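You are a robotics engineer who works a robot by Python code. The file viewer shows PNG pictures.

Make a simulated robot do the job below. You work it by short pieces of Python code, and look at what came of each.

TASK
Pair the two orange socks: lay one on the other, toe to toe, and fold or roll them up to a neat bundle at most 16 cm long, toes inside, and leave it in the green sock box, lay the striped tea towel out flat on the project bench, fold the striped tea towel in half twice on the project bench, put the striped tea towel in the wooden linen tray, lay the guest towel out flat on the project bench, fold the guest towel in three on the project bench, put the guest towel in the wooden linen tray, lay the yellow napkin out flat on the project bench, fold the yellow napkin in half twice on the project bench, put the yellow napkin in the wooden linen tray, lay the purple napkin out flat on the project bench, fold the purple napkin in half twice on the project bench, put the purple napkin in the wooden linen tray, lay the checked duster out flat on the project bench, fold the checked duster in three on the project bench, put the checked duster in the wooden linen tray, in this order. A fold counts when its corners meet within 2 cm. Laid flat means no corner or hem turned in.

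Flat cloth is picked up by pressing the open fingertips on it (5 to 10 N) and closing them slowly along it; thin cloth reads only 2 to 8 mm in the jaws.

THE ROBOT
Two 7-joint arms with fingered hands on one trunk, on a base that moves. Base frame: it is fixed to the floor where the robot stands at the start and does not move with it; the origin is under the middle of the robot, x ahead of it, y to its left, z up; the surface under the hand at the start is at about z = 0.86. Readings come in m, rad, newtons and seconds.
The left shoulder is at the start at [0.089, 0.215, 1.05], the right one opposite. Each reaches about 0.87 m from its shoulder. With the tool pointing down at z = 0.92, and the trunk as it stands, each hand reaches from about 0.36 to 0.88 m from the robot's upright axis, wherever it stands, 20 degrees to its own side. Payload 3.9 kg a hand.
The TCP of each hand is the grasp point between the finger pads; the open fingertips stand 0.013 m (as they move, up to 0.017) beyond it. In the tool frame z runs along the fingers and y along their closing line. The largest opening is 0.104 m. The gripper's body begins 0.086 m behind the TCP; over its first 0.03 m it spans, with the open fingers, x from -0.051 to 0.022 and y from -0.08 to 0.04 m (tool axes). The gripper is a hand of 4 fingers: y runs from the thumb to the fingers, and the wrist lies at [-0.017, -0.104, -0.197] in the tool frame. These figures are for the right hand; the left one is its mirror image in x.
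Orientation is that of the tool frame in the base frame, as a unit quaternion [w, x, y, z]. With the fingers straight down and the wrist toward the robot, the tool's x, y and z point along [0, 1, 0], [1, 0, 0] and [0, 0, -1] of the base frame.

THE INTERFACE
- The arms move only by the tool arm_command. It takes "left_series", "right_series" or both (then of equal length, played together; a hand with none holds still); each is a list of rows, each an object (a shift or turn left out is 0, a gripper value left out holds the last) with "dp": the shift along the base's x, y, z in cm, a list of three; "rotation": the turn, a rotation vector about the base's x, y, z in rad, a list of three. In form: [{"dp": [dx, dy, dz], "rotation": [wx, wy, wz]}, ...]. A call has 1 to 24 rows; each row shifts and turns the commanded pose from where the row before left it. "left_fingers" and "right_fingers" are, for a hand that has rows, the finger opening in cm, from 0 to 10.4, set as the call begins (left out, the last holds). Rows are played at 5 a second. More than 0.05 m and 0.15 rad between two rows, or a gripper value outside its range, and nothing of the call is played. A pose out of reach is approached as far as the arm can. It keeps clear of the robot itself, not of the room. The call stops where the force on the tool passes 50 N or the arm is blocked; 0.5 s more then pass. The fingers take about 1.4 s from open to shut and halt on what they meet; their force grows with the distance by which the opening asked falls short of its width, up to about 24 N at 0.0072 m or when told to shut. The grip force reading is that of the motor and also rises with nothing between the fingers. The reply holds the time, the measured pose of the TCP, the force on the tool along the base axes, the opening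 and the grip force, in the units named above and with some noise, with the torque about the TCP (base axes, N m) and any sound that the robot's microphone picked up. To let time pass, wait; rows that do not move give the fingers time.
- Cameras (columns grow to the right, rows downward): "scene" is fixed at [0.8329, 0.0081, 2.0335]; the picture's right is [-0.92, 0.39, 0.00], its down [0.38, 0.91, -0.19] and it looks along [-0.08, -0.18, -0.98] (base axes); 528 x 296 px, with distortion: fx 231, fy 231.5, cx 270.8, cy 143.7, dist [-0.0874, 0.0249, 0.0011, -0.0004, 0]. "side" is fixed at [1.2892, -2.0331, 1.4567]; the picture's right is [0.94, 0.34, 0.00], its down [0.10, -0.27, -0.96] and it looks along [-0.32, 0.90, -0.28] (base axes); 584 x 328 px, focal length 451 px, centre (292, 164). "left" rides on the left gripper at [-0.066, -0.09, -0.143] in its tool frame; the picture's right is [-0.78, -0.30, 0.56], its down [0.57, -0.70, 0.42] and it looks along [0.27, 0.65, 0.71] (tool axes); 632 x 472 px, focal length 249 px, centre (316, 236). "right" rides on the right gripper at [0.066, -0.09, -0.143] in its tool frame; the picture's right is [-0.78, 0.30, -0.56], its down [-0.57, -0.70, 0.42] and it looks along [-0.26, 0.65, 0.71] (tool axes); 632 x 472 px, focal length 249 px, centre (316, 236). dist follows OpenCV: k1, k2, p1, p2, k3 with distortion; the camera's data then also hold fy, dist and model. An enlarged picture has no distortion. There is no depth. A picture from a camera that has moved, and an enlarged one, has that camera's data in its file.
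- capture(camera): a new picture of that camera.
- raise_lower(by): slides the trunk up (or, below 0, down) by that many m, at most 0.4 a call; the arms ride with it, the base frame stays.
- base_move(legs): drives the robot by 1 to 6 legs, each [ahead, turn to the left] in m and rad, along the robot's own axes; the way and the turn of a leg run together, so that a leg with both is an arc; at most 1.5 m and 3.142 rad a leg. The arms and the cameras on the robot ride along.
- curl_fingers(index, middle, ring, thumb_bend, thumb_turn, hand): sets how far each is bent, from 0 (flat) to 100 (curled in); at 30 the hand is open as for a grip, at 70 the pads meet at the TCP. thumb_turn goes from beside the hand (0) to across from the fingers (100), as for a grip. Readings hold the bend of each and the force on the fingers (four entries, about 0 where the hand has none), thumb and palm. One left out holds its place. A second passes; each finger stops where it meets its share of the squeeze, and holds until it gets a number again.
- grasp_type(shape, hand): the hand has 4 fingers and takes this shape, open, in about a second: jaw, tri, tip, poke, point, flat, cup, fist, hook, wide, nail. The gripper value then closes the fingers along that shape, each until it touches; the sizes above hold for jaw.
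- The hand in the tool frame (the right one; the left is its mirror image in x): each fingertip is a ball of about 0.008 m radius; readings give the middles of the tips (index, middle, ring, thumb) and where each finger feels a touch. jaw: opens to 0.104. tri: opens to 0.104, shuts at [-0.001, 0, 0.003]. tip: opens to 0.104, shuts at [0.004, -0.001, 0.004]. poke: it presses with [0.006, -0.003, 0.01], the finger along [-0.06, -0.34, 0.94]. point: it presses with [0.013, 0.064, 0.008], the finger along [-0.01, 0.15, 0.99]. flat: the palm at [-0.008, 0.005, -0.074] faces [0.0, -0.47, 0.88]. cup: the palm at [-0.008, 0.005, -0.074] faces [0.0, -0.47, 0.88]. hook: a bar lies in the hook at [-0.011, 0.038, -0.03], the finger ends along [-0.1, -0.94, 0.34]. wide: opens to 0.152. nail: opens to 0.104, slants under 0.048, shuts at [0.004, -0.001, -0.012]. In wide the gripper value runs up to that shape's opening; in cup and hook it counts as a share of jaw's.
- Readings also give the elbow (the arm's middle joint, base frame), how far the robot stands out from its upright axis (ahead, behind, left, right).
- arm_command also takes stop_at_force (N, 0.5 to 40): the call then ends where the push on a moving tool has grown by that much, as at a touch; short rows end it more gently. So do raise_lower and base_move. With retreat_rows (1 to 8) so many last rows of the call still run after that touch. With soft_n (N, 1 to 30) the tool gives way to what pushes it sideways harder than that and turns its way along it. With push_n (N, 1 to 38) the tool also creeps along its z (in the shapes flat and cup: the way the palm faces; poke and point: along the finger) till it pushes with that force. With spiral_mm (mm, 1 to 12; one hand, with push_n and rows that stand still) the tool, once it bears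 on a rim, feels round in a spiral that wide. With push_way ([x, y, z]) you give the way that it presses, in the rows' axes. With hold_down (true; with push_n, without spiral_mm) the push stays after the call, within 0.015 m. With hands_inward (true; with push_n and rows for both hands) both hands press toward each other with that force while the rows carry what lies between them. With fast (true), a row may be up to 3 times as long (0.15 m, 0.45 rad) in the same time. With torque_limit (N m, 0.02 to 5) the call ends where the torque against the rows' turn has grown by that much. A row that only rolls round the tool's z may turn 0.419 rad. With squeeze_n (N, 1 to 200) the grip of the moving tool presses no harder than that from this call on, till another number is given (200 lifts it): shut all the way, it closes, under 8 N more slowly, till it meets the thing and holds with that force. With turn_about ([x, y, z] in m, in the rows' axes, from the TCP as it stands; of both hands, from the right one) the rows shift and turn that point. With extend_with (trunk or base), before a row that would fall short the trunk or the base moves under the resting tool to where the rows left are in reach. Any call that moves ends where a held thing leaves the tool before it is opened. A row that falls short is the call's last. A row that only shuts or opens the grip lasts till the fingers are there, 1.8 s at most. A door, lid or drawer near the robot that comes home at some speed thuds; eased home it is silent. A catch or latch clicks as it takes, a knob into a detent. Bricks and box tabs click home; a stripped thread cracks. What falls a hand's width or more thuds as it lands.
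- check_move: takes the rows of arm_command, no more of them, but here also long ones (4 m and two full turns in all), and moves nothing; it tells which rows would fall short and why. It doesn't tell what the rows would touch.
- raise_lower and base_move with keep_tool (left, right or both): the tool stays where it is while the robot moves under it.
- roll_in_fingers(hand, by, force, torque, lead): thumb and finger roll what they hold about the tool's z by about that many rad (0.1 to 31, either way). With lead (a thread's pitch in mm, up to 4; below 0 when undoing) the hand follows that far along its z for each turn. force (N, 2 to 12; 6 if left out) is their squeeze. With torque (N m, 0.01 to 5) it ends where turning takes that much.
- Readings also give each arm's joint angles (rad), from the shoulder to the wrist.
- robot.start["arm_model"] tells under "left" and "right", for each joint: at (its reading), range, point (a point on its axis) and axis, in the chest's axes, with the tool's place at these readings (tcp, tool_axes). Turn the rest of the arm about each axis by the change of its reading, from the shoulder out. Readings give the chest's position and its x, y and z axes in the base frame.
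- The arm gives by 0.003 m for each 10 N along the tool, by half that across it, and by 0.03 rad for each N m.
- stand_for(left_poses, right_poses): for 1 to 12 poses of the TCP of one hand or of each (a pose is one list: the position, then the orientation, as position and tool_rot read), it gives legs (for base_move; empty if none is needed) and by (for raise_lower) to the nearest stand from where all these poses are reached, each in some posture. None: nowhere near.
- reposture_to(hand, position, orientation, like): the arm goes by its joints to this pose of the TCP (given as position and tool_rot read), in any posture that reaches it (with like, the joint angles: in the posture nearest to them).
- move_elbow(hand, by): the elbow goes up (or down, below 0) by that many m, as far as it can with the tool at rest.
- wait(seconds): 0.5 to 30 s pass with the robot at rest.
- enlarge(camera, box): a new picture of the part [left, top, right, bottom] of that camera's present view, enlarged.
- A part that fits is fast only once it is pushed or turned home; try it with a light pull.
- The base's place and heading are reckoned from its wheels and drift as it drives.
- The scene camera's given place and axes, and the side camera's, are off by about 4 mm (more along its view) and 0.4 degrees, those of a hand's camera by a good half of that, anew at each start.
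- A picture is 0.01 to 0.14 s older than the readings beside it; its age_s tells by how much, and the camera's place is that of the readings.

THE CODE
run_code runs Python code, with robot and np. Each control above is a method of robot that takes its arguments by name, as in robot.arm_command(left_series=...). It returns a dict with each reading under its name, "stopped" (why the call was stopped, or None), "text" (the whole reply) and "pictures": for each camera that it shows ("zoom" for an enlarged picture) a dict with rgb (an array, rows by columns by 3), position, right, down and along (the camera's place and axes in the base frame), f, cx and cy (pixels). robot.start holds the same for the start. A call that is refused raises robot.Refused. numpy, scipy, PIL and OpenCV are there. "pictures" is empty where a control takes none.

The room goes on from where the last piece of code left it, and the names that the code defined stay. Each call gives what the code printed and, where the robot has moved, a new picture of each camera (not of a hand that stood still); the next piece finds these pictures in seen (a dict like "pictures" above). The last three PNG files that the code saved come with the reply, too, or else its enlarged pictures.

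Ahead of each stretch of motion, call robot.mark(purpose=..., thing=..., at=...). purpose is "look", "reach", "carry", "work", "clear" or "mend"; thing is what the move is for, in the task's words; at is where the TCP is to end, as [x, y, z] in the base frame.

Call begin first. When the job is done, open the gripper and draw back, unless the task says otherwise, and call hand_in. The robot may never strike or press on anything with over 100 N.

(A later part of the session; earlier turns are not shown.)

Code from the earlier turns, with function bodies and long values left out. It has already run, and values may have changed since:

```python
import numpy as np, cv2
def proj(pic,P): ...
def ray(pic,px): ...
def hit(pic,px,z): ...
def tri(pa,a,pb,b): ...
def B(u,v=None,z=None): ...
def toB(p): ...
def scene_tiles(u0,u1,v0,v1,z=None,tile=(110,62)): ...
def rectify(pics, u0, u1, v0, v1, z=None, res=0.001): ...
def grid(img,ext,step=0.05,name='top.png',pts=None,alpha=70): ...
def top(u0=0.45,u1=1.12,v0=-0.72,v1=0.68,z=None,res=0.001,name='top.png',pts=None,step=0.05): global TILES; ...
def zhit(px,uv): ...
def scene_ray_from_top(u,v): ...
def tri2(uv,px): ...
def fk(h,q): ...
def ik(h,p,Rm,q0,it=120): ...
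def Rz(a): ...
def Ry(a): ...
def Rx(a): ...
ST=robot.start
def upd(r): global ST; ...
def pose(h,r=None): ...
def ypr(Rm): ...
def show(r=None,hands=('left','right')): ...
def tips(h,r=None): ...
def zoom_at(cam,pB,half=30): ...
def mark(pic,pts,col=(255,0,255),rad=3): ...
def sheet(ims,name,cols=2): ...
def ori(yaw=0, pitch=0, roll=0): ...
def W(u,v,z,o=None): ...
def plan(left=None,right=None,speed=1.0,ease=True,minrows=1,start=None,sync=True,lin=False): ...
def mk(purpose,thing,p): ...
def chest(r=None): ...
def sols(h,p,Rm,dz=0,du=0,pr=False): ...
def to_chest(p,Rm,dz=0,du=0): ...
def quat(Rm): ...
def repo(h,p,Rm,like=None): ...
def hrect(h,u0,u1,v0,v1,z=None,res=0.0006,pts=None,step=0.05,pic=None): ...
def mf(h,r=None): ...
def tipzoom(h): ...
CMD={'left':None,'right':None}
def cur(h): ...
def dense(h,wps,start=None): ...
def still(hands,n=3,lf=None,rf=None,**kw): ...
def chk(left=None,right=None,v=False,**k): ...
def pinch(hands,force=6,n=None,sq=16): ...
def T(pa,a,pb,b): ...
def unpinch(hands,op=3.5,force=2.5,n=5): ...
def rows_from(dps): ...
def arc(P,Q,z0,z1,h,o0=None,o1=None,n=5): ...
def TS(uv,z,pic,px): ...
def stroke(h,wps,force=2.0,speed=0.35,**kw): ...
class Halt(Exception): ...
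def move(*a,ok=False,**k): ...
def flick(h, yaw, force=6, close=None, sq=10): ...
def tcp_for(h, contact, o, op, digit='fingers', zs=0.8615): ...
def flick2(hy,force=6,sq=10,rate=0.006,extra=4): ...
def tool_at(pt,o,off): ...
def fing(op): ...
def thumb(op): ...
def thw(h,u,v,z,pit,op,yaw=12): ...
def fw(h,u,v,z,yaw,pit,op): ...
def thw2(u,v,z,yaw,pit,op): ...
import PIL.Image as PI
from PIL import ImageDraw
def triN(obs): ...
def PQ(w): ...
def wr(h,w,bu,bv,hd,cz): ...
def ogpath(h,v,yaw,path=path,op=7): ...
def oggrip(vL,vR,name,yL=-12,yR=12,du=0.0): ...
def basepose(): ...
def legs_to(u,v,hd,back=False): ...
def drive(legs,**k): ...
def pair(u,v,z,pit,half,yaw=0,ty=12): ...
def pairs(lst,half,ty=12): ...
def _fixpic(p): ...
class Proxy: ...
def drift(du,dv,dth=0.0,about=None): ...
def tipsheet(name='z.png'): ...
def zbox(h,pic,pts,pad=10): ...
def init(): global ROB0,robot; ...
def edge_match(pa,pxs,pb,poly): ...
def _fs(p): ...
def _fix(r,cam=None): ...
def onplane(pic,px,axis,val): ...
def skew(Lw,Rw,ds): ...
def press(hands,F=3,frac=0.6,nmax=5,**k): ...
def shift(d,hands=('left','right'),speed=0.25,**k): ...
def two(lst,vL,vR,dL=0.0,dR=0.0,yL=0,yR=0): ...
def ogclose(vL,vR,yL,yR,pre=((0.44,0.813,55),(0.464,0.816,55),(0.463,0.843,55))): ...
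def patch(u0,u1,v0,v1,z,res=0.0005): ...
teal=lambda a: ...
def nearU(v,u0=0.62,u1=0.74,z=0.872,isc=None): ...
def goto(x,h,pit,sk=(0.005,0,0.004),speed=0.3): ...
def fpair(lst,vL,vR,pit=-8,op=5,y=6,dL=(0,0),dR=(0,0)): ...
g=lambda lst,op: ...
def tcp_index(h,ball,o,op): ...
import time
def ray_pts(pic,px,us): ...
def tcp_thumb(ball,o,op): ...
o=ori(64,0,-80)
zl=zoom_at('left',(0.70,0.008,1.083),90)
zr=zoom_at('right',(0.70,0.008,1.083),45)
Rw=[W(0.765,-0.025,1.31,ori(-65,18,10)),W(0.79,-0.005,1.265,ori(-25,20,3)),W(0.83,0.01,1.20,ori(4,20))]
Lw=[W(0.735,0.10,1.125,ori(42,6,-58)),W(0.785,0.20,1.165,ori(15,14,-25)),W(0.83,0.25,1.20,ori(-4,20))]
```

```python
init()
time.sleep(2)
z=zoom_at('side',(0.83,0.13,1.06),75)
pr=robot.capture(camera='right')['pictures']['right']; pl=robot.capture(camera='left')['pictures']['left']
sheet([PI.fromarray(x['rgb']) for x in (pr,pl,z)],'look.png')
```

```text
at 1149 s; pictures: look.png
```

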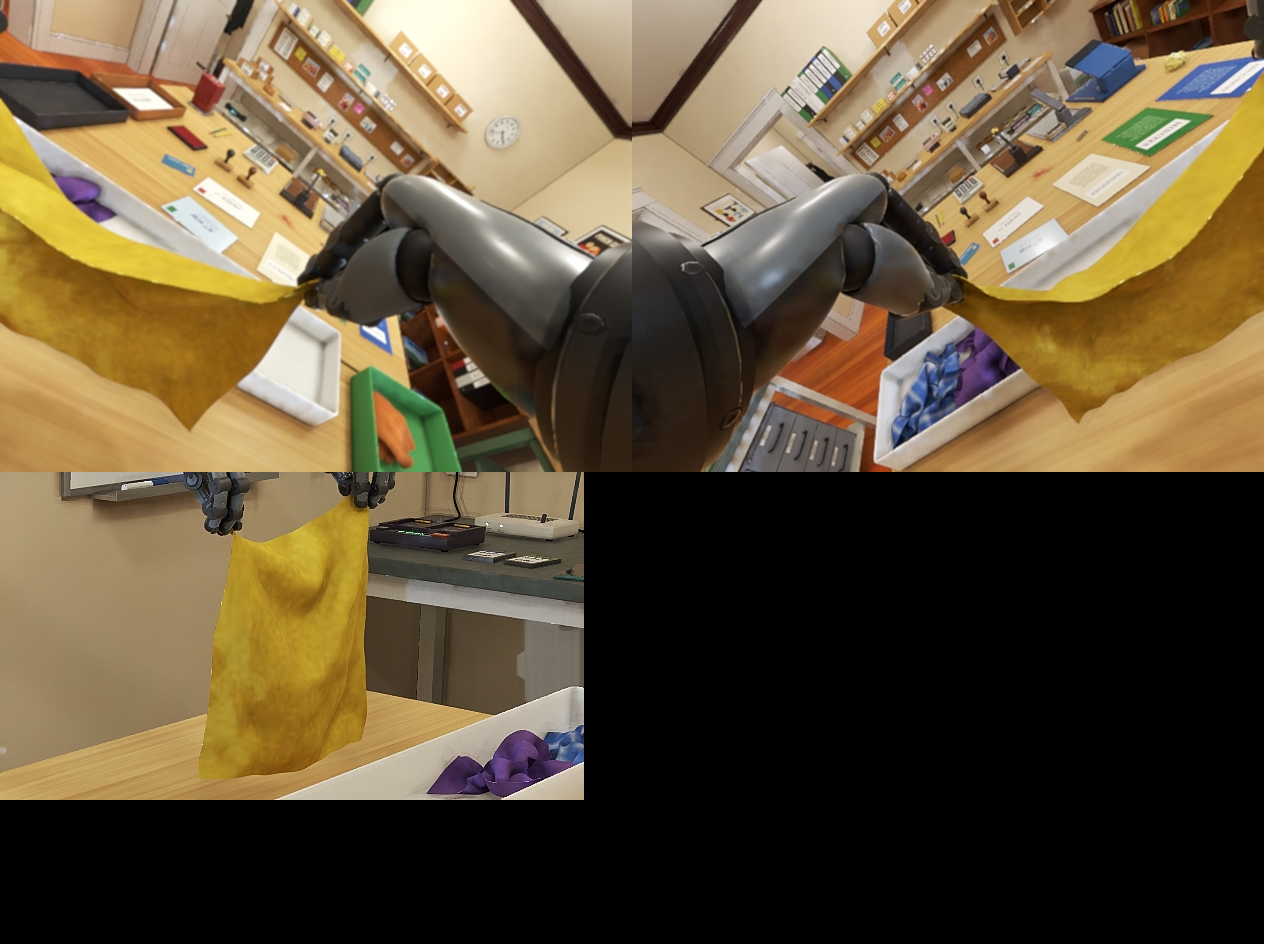

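```python
init()
a=T(pr,(190,430),z,(199,305)); b=T(pl,(446,422),z,(362,268)); print(a,b,np.linalg.norm(a[0]-b[0]))
hem=edge_match(pr,[(300,290),(260,303),(200,293),(140,280),(80,262),(30,225),(2,208)],pl,[(330,281),(370,298),(440,302),(490,285),(550,247),(600,195),(630,170)])
print(hem)
P=np.vstack([pose('right')[0],hem[2:],pose('left')[0]]); print(np.linalg.norm(np.diff(P,axis=0),axis=1).sum())
```

```text
(array([ 0.82 , -0.017,  0.931]), np.float64(0.0008)) (array([0.829, 0.271, 0.916]), np.float64(0.0026)) 0.2885307609250702
[[0.516 0.137 1.45 ]
 [0.436 0.141 1.579]
 [0.801 0.07  1.163]
 [0.804 0.105 1.142]
 [0.785 0.128 1.16 ]
 [0.769 0.14  1.186]
 [0.766 0.147 1.192]]
0.31472487711132946
at 1149 s; pictures: none, as the robot has not moved
```

```python
init()
path=[(0.85,1.155,20),(0.83,1.132,21),(0.80,1.113,23),(0.72,1.04,30),(0.63,0.955,39),(0.575,0.905,44),(0.548,0.89,45)]
Lw=[W(u-0.006*i/6,0.2555,z+0.007*(1-i/6),ori(-4,p)) for i,(u,z,p) in enumerate(path)]
Rw=[W(u,0.0055,z,ori(4,p)) for u,z,p in path]
if chk(Lw,Rw):
    mk('work','yellow napkin',Lw[-1][0])
    r=move(Lw,Rw,speed=0.45)
    show(); print(np.round(ST['right_joint angles'],2),np.round(ST['left_joint angles'],2))
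    top(0.45,0.95,-0.15,0.42,res=0.0007)
```

```text
t 1153.8 stopped None
 left  p [0.5414 0.2547 0.8876] ypr [ -4.2 -45.2   0.4] F [-0.2  0.  -0.2] open 0.0001 gf 18.1 ff [0.0, 0.0, 0.0, 0.0, 0.0, 0.1] elb [0.2  0.57 1.08]
 right p [0.5482 0.0045 0.8908] ypr [  3.5 -45.2  -0.1] F [-0.5 -0.3  0.2] open 0.0 gf 17.8 ff [0.0, 0.1, 0.0, 0.0, 0.0, 0.1] elb [ 0.37 -0.29  1.16]
[ 0.93  0.93 -2.12  1.99 -0.83 -1.61  2.36] [ 0.09  1.   -1.21  1.96 -1.25 -1.09  2.07]
at 1154 s; pictures: scene, right, left, side, top.png
```

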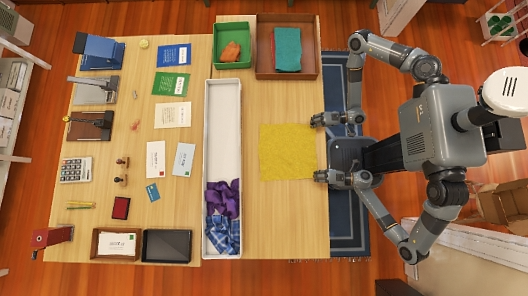

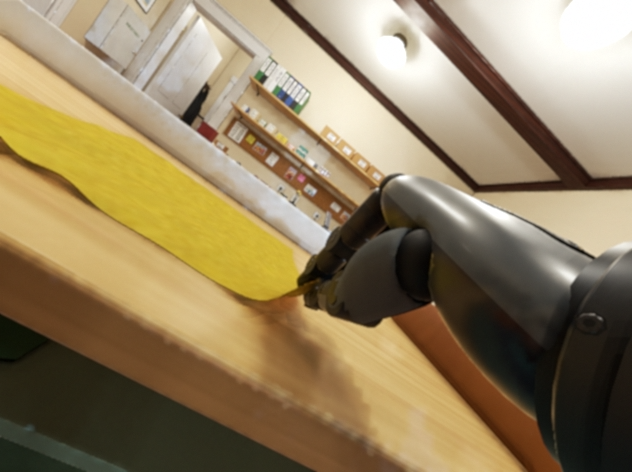

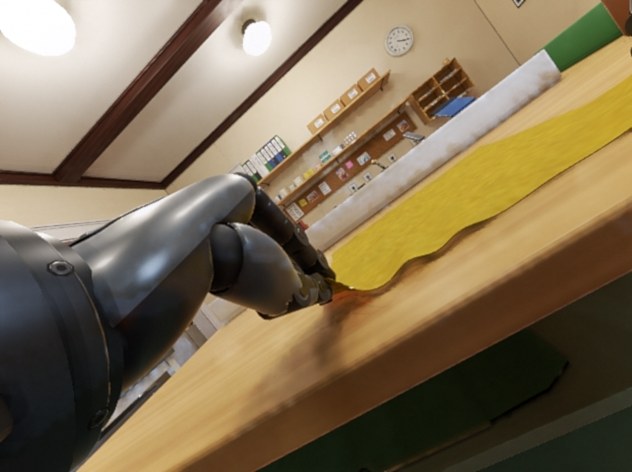

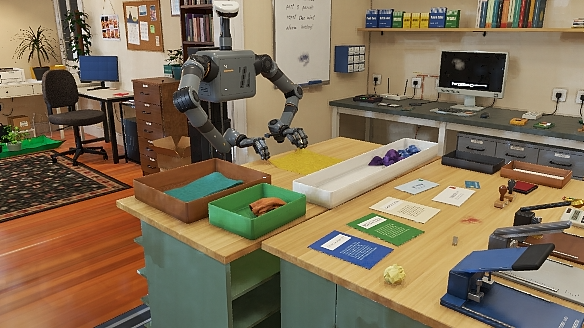

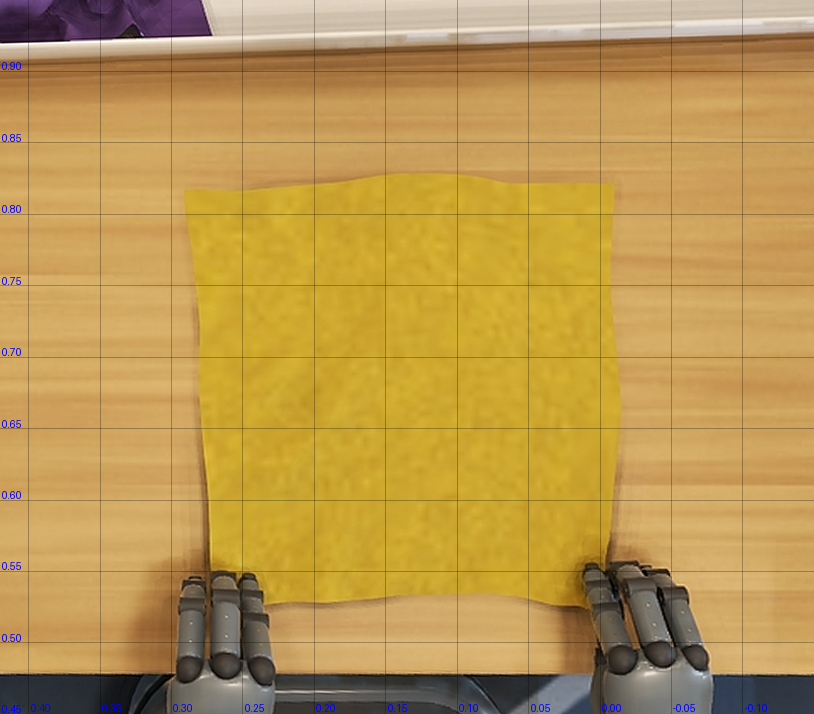

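```python
init()
mk('clear','yellow napkin',(0.505,0.265,0.89))
Lw=[W(0.540,0.259,0.890,ori(-4,45))]; Rw=[W(0.546,0.002,0.890,ori(4,45))]
r=move(Lw,Rw,lf=2.8,rf=2.8,speed=0.2,minrows=3)
Lw,Rw=two([(0.50,0.893,46),(0.50,0.935,42),(0.58,0.975,22),(0.66,0.97,4)],0.275,-0.005,yL=-4,yR=4)
if chk(Lw,Rw):
    r=move(Lw[:2],Rw[:2],speed=0.5)
    mk('reach','yellow napkin',(0.66,0.275,0.97))
    r=move(Lw[2:],Rw[2:],speed=0.7,lf=4.6,rf=4.6)
    show(); print(np.round(ST['right_joint angles'],2),np.round(ST['left_joint angles'],2))
    top(0.45,0.95,-0.15,0.42,res=0.0007)
```

```text
t 1158.5 stopped None
 left  p [0.6611 0.2755 0.9707] ypr [-4.  -3.7  0.1] F [-0.4  0.5 -0.1] open 0.0429 gf 0.0 ff [0.0, 0.0, 0.0, 0.1, 0.1, 0.0] elb [0.33 0.57 1.17]
 right p [ 0.6589 -0.0026  0.9688] ypr [ 4.  -4.5  0.2] F [-0.1 -0.  -0.2] open 0.043 gf 0.0 ff [0.1, 0.0, 0.1, 0.0, 0.1, 0.0] elb [ 0.39 -0.31  1.29]
[ 1.34  1.18 -1.79  2.14  0.44 -0.94  1.71] [ 0.68  1.11 -1.04  2.13  0.44 -1.13  1.25]
at 1159 s; pictures: scene, right, left, side, top.png
```

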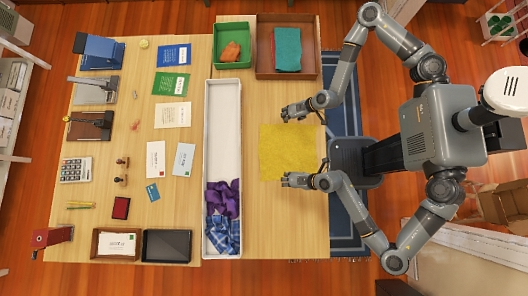

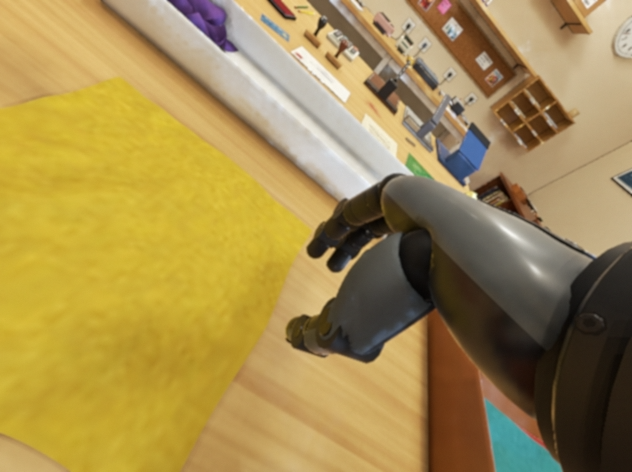

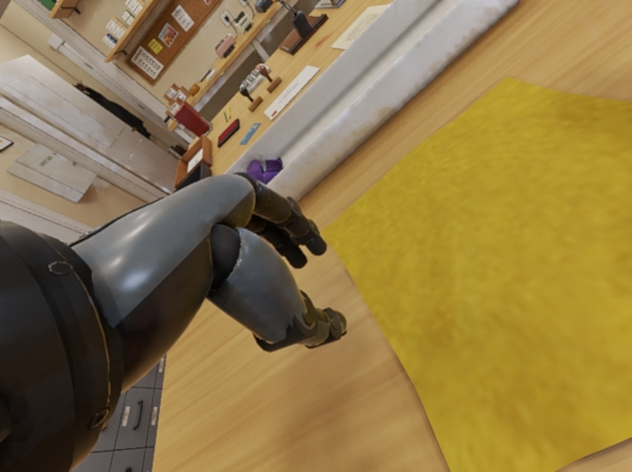

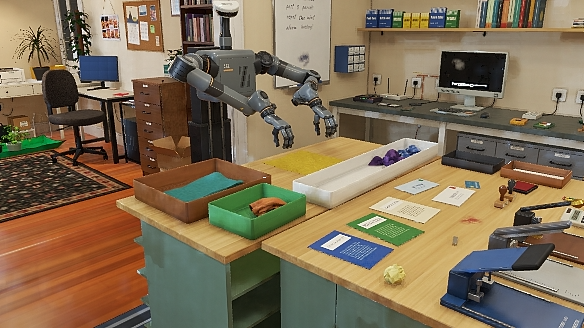

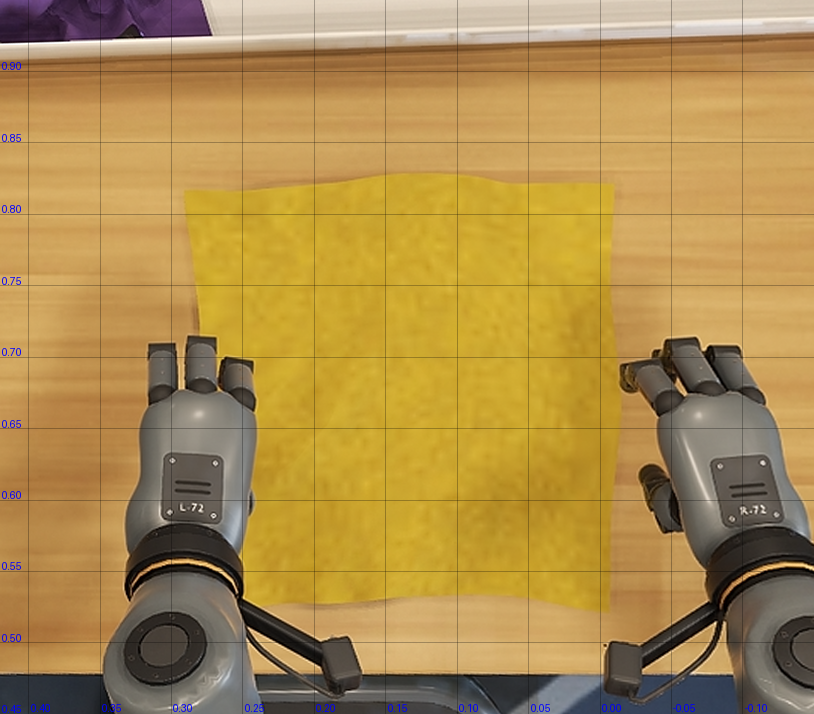

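```python
init()
a=hrect('left',0.48,0.88,-0.05,0.35,res=0.0007); b=hrect('right',0.48,0.88,-0.05,0.35,res=0.0007)
z=zoom_at('side',(0.66,0.14,0.86),45)
sheet([a,b,PI.fromarray(z['rgb'])],'look.png')
```

```text
at 1159 s; pictures: look.png
```

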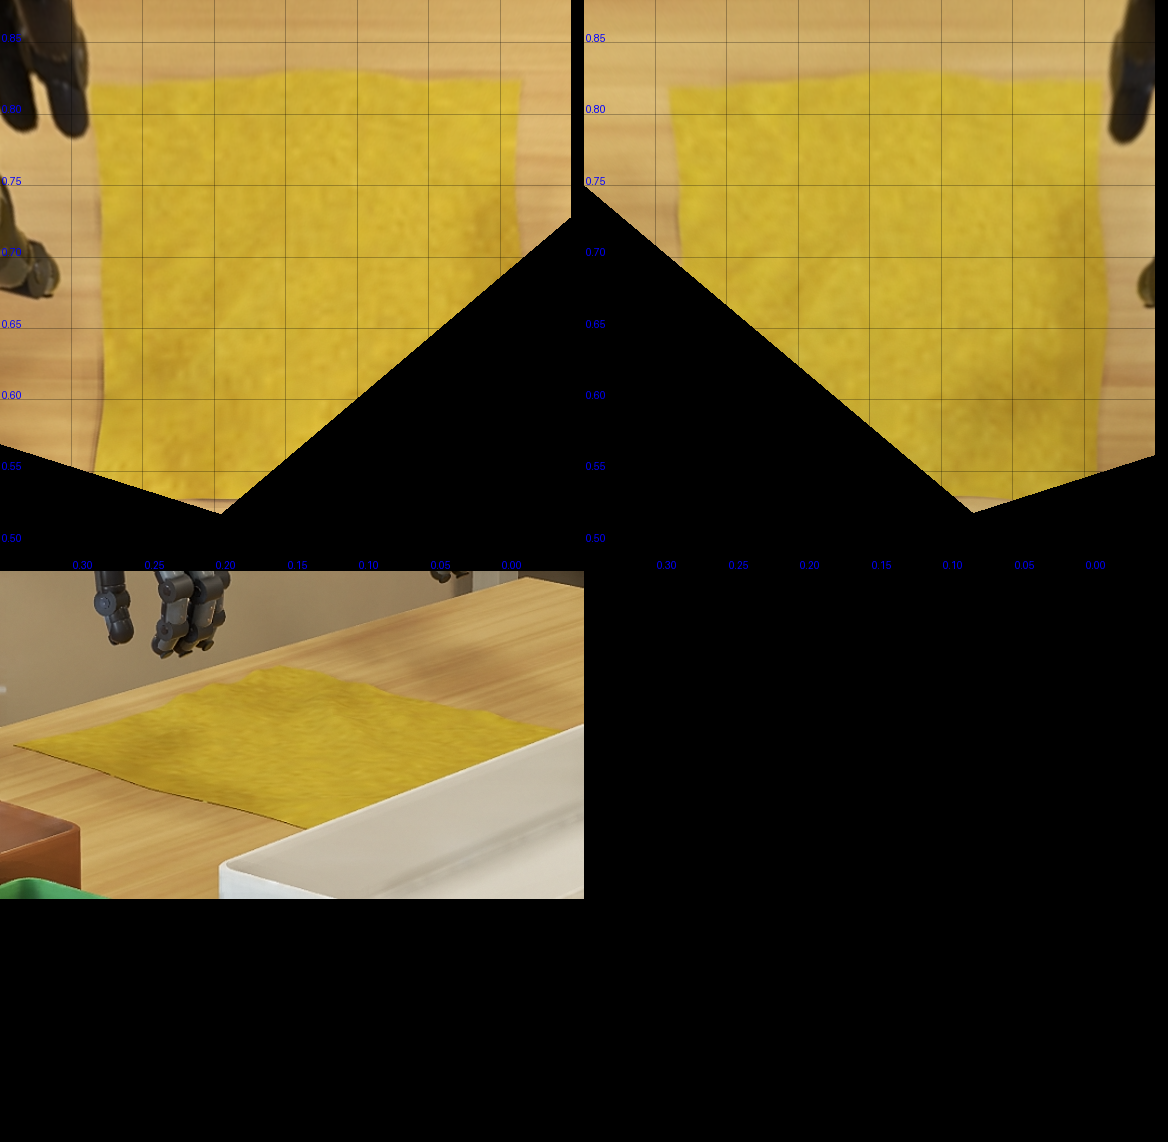

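```python
init()
z=zoom_at('side',(0.53,0.28,0.862),12)
im=PI.fromarray(z['rgb']).copy(); d=ImageDraw.Draw(im)
for p in [(0.521,0.29,0.862),(0.55,0.284,0.862),(0.528,0.24,0.862)]:
    q=proj(z,B(*p))[0]; d.ellipse([q[0]-3,q[1]-3,q[0]+3,q[1]+3],outline=(255,0,0))
zs=zoom_at('scene',(0.53,0.28,0.862),16)
sheet([im,PI.fromarray(zs['rgb'])],'look.png')
```

```text
at 1159 s; pictures: look.png
```

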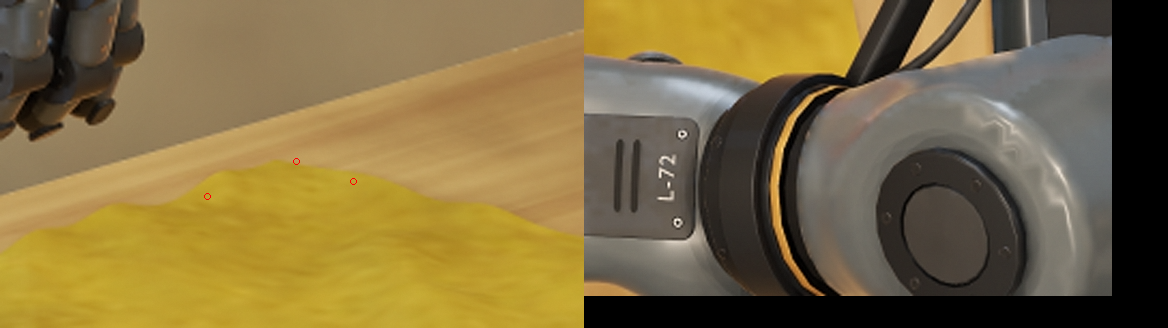

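```python
init()
mk('reach','yellow napkin',(0.670,0.257,0.876))
Lw=[W(0.669,0.259,0.91,ori(-1,1)),W(0.670,0.257,0.8775,ori(-1,1))]
Rw=[W(0.672,0.006,0.91,ori(1,1)),W(0.673,0.008,0.8775,ori(1,1))]
if chk(Lw,Rw):
    r=move(Lw,Rw,speed=0.5)
    print(tips('left'),tips('right'))
    mk('work','yellow napkin',(0.670,0.257,0.873))
    pinch(['left','right'],7)
    show()
    zl=zoom_at('left',pose('left')[0],70); zr=zoom_at('right',pose('right')[0],70)
    sheet([PI.fromarray(x['rgb']) for x in (zl,zr)],'look.png')
    top(0.45,0.95,-0.15,0.42,res=0.0007)
```

```text
[[0.70019068 0.24445545 0.87446229]
 [0.70225901 0.26491303 0.87488596]
 [0.70236674 0.2860176  0.8792729 ]
 [0.63946011 0.25677049 0.87390799]] [[ 0.70096622  0.01797812  0.8745156 ]
 [ 0.70300025 -0.0030851   0.87383474]
 [ 0.7029665  -0.02429139  0.87721884]
 [ 0.63938914  0.00634291  0.87384836]]
pinch [('left', np.float64(0.8732), 0.0002, 6.9, [-1.7, -0.1, 6.5]), ('right', np.float64(0.8731), 0.0, 7.1, [-1.3, 0.2, 6.6])]
t 1164.1 stopped None
 left  p [0.6707 0.2547 0.8732] ypr [-1.2 -1.3 -0. ] F [-1.2  0.1  9. ] open 0.0002 gf 6.9 ff [0.0, 0.0, 0.0, 0.0, 7.6, 0.0] elb [0.34 0.54 1.12]
 right p [0.6721 0.009  0.8731] ypr [ 1.2 -1.2 -0.1] F [-0.2  0.2  4.9] open 0.0 gf 7.1 ff [0.1, 0.0, 0.0, 0.0, 0.1, 0.0] elb [ 0.41 -0.28  1.23]
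at 1164 s; pictures: scene, right, left, side, look.png, top.png
```

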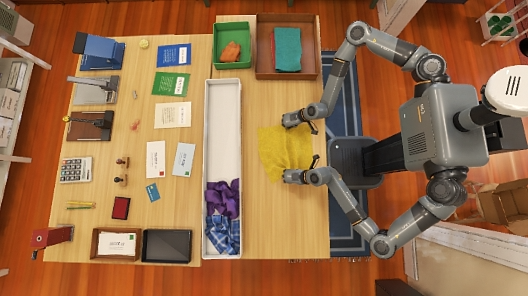

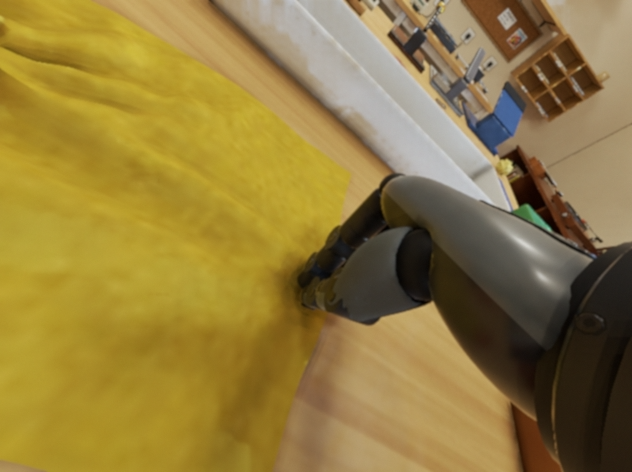

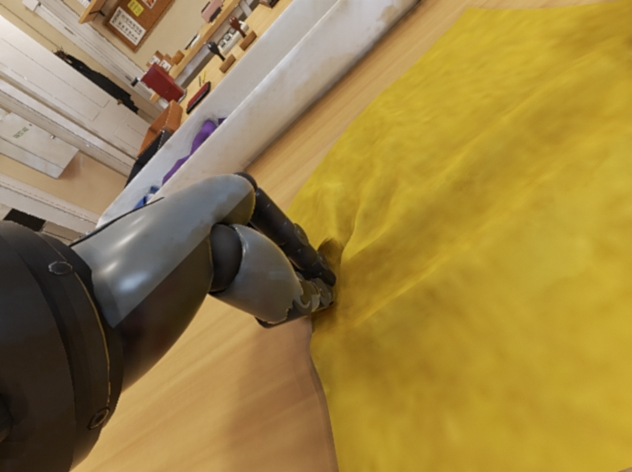

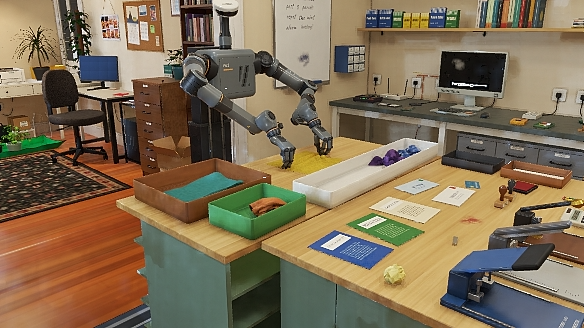

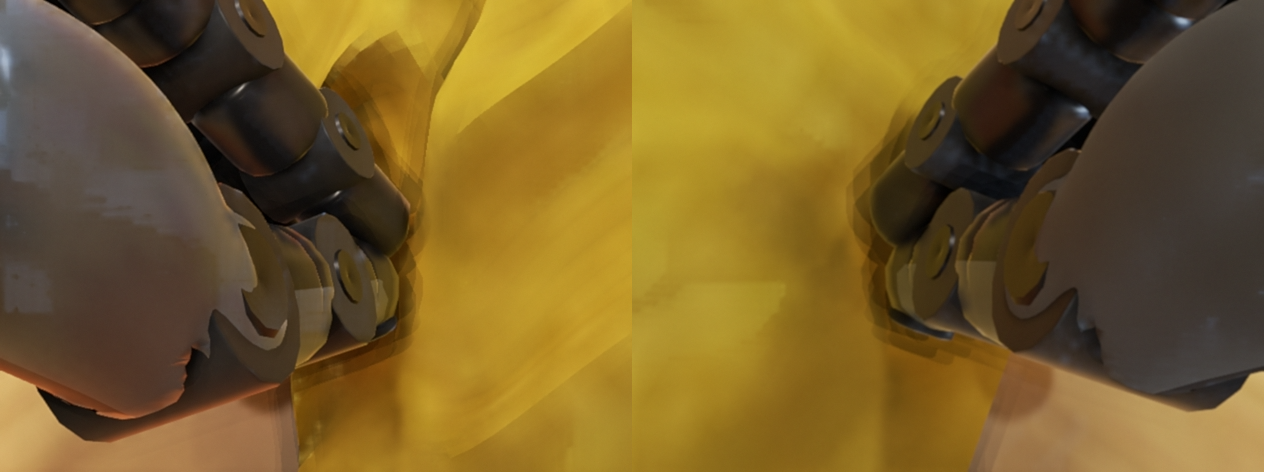

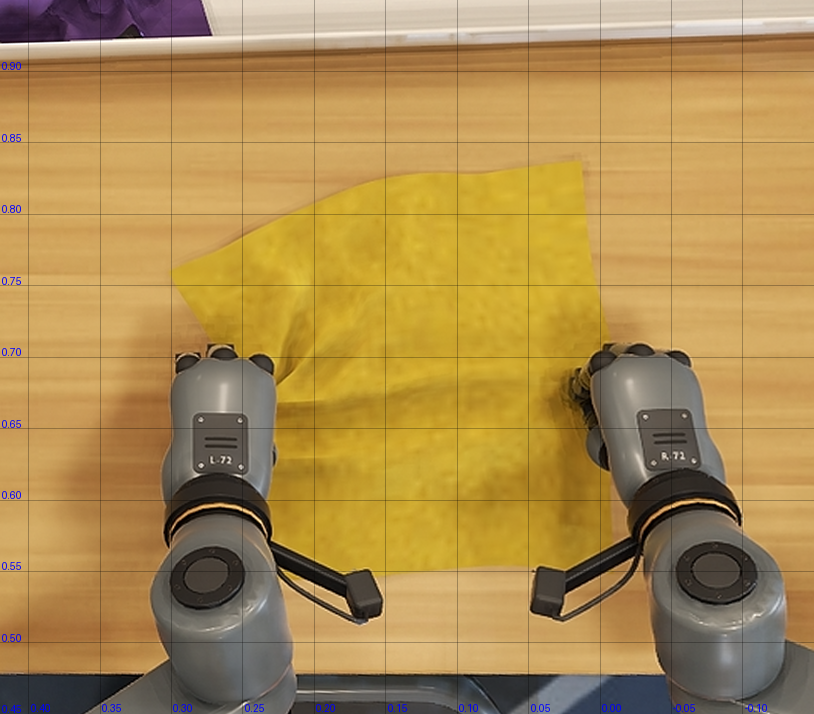

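```python
init()
a=zoom_at('side',pose('left')[0],16); b=zoom_at('side',pose('right')[0],16)
c=zoom_at('right',pose('left')[0],30); d_=zoom_at('left',pose('right')[0],30)
e=zoom_at('left',pose('left')[0]+np.array([0,0,-0.005]),30); f=zoom_at('right',pose('right')[0]+np.array([0,0,-0.005]),30)
sheet([PI.fromarray(x['rgb']) for x in (a,b,c,d_,e,f)],'look.png')
print(tips('left'),tips('right'))
```

```text
[[0.67088587 0.24695766 0.87011423]
 [0.67268635 0.26562326 0.87023127]
 [0.67120086 0.28386234 0.87357329]
 [0.66228003 0.25604538 0.87000181]] [[ 0.6748151   0.01595381  0.8695453 ]
 [ 0.67391975 -0.0019713   0.86875216]
 [ 0.67300689 -0.01948681  0.8732592 ]
 [ 0.66588841  0.00765876  0.86967381]]
at 1164 s; pictures: look.png
```

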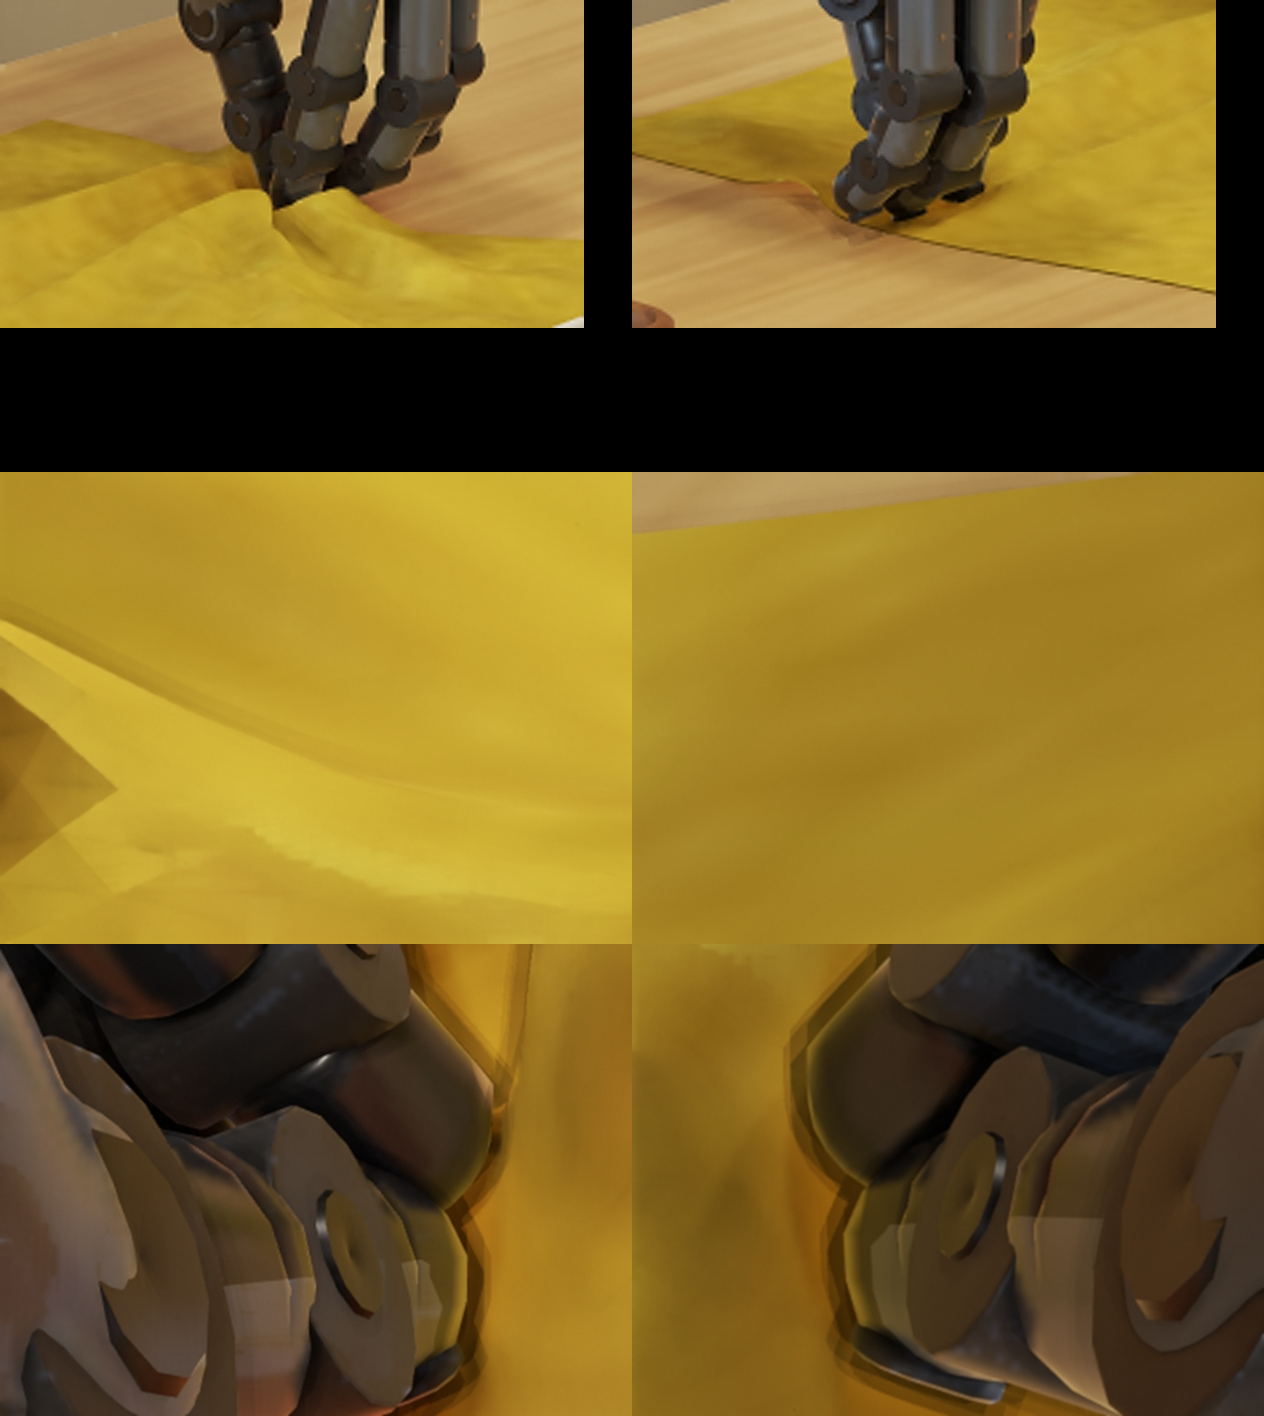

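```python
init()
mk('mend','yellow napkin',pose('left')[0])
unpinch(['left','right'],op=7.5,force=3,n=7)
show(); print(tips('left'),tips('right'))
top(0.45,0.95,-0.15,0.42,res=0.0007)
```

```text
t 1167.6 stopped None
 left  p [0.6705 0.255  0.8731] ypr [-1.3 -0.9 -0.1] F [-0.5 -0.2  4.1] open 0.0761 gf 6.8 ff [0.0, 0.0, 0.1, 0.0, 0.0, 0.0] elb [0.34 0.53 1.12]
 right p [0.672  0.0071 0.8733] ypr [ 1.1 -0.9 -0.2] F [0.6 0.2 0.8] open 0.076 gf 0.1 ff [0.0, 0.0, 0.0, 0.0, 0.1, 0.0] elb [ 0.41 -0.27  1.23]
[[0.71322209 0.24333647 0.86990084]
 [0.71650446 0.26426611 0.87022689]
 [0.71398725 0.28753414 0.87375715]
 [0.62459052 0.25590012 0.86916003]] [[ 0.7167515   0.01890785  0.86914024]
 [ 0.71797376 -0.00346711  0.87091711]
 [ 0.71908653 -0.02663948  0.87439462]
 [ 0.62347023  0.00614109  0.86967364]]
at 1168 s; pictures: scene, right, left, side, top.png
```

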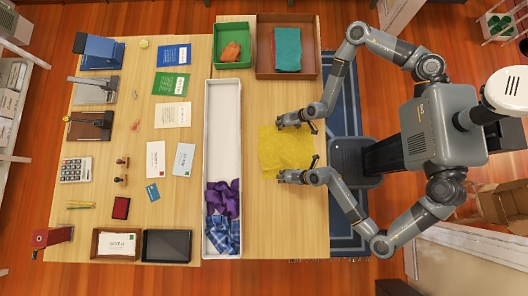

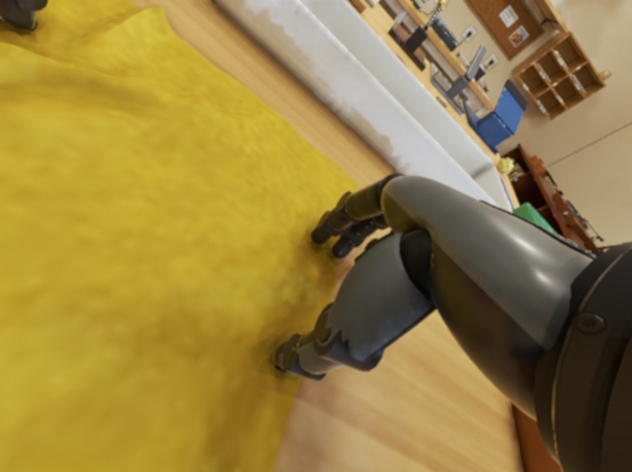

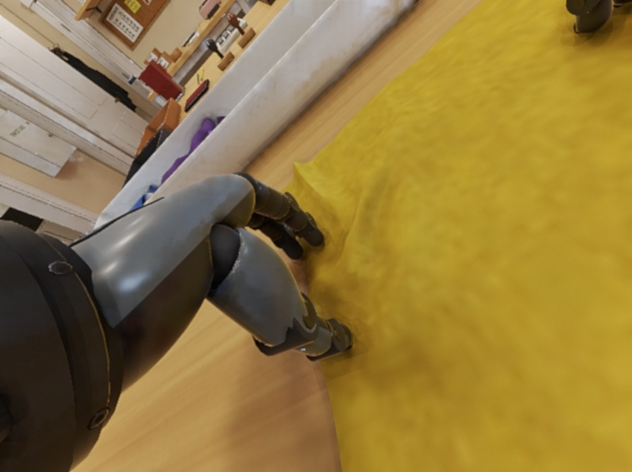

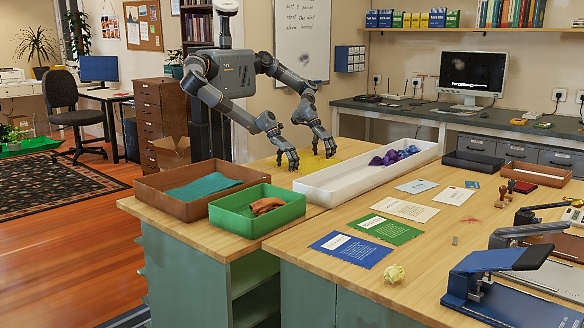

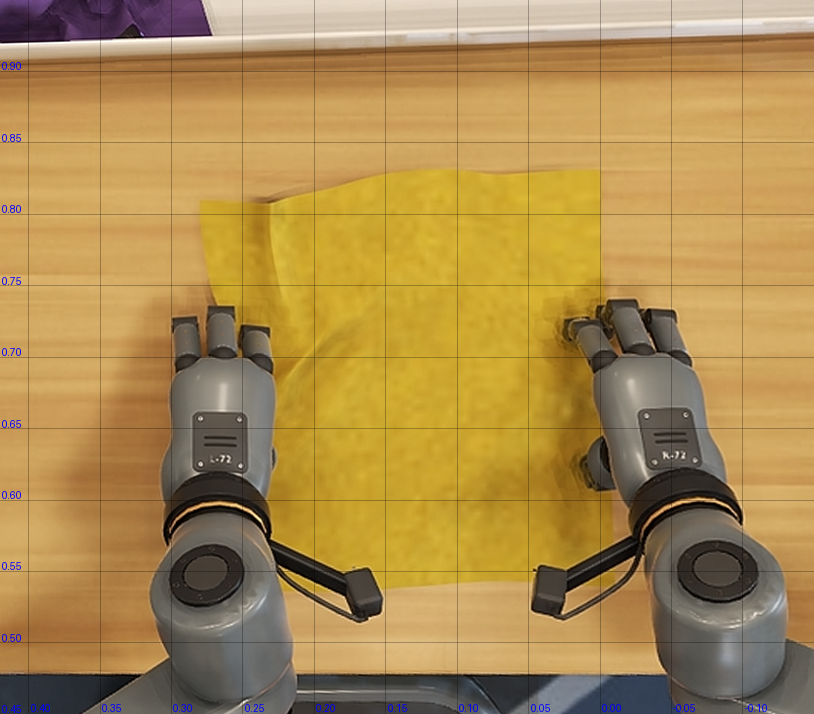

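```python
init()
CMD['left']=CMD['right']=None
mk('mend','yellow napkin',(0.66,0.29,0.92))
r=move([W(0.670,0.257,0.895,ori(-1,1)),W(0.655,0.275,0.925,ori(-1,1))],[W(0.672,0.007,0.895,ori(1,1)),W(0.67,0.005,0.925,ori(1,1))],speed=0.35)
show()
a=hrect('left',0.48,0.88,-0.05,0.35,res=0.0007); b=hrect('right',0.48,0.88,-0.05,0.35,res=0.0007)
z=zoom_at('side',(0.68,0.2,0.86),36)
zl=zoom_at('left',(0.72,0.25,0.86),80)
sheet([a,b,PI.fromarray(z['rgb']),PI.fromarray(zl['rgb'])],'look.png')
top(0.45,0.95,-0.15,0.42,res=0.0007)
```

```text
t 1169.6 stopped None
 left  p [0.657  0.2758 0.9256] ypr [-0.8 -1.2 -0.1] F [ 1.  -0.7  0.1] open 0.0755 gf 0.1 ff [0.0, 0.1, 0.0, 0.0, 0.1, 0.1] elb [0.32 0.56 1.15]
 right p [0.6694 0.0051 0.9232] ypr [ 1.1 -0.8 -0. ] F [-0.1  0.4  0.1] open 0.0752 gf 0.0 ff [0.0, 0.0, 0.0, 0.1, 0.0, 0.0] elb [ 0.4  -0.29  1.26]
at 1170 s; pictures: scene, right, left, side, look.png, top.png
```

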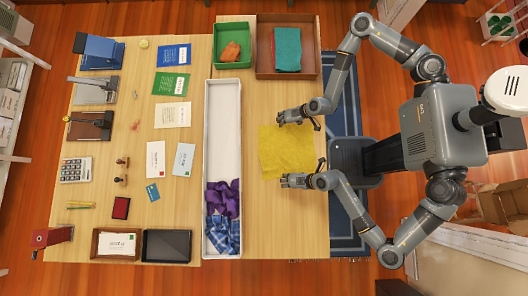

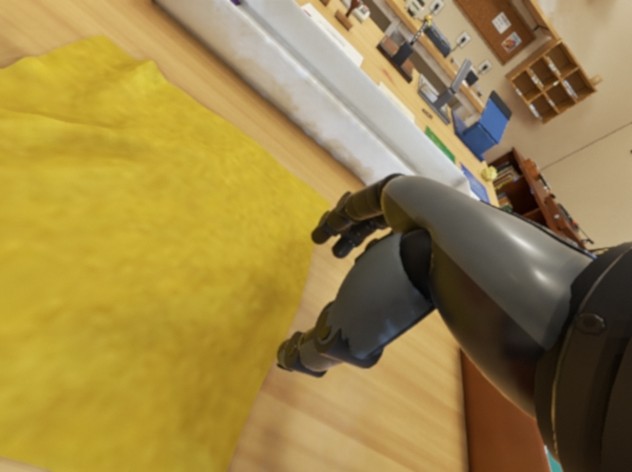

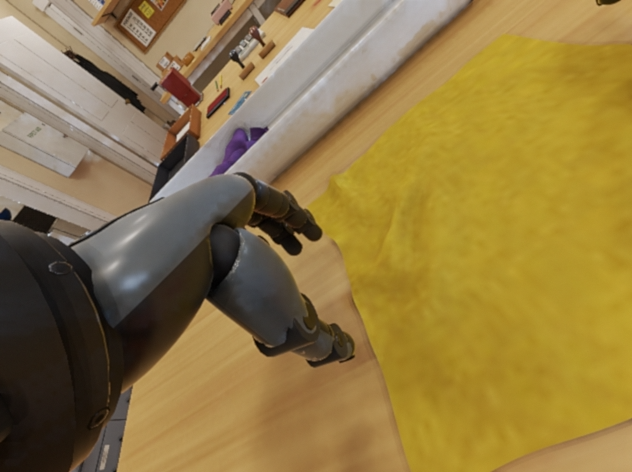

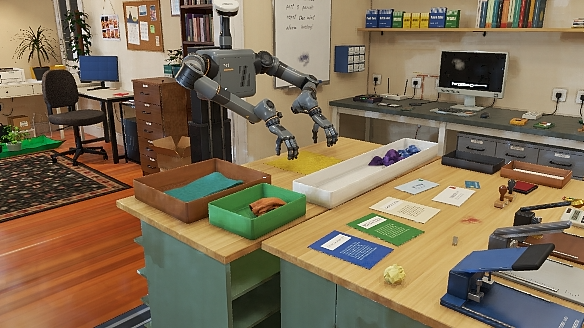

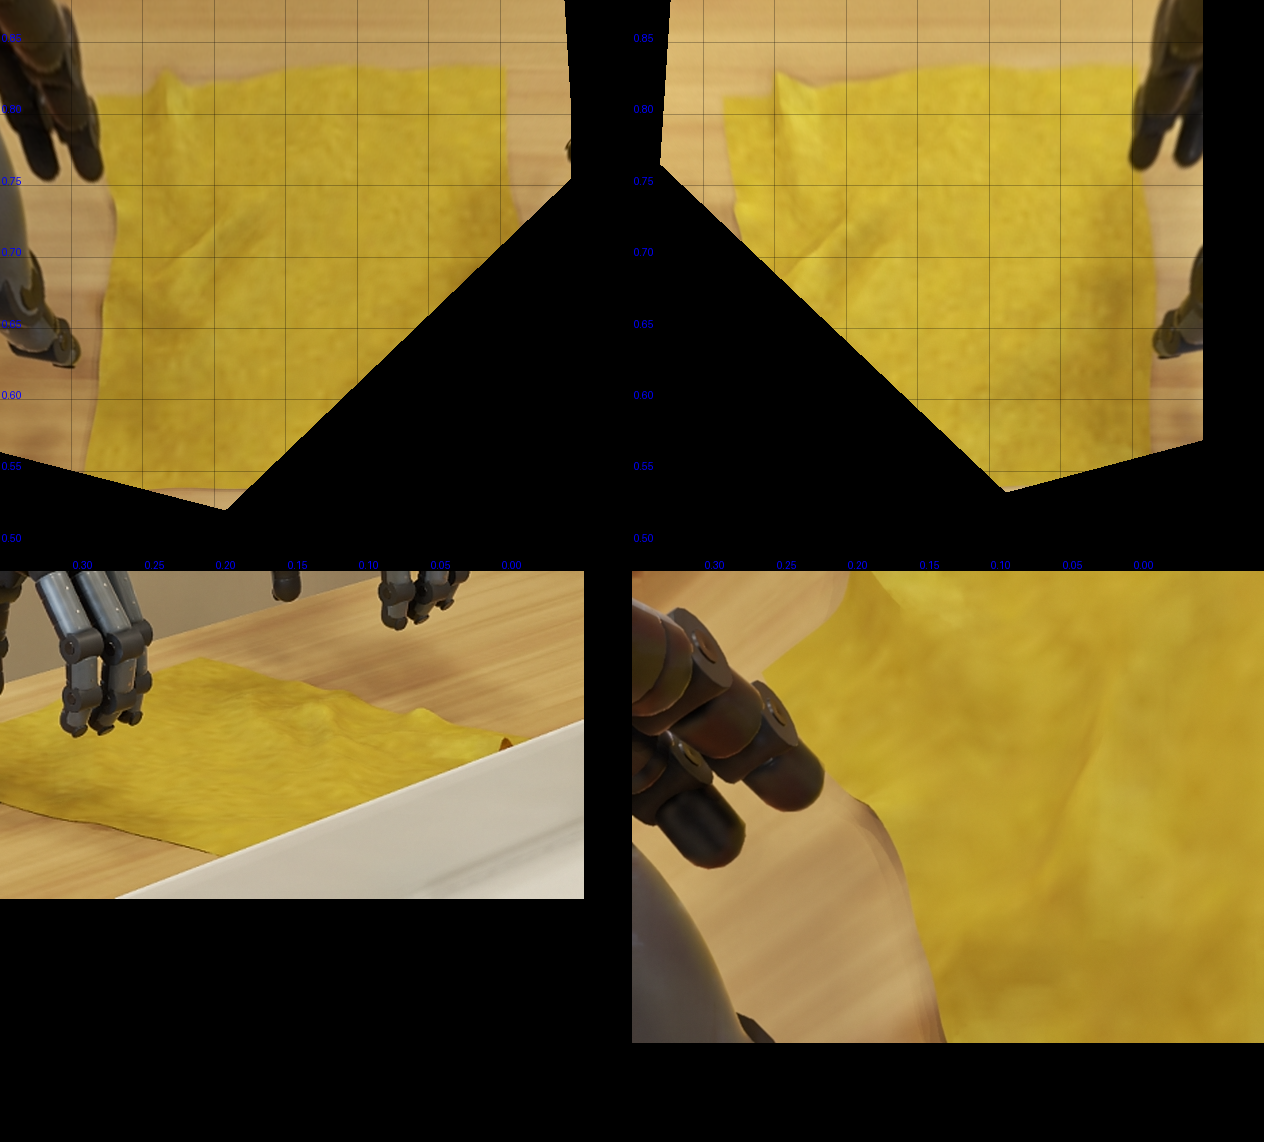

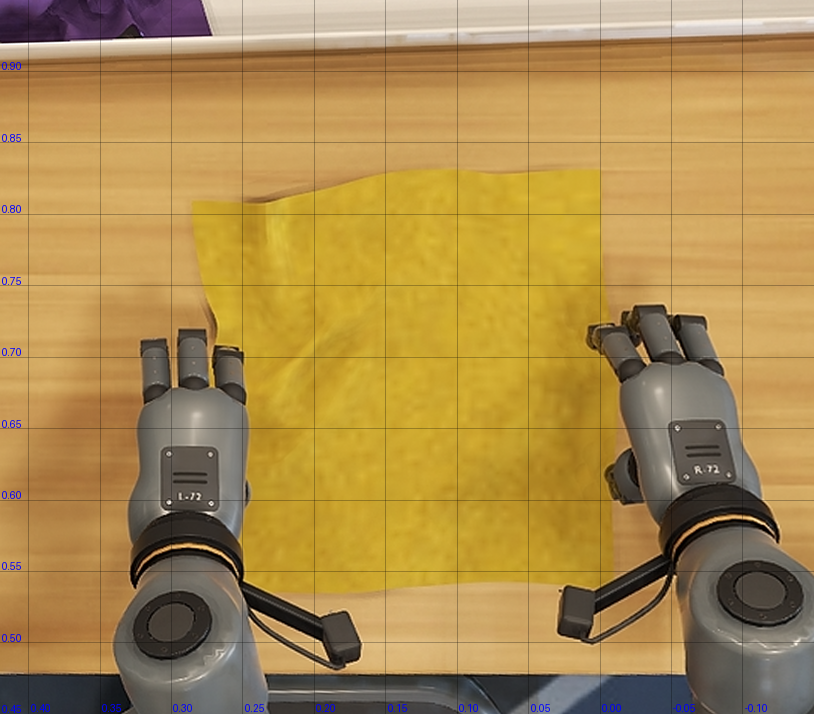

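```python
init()
```

```text
at 1170 s; pictures: none, as the robot has not moved
```

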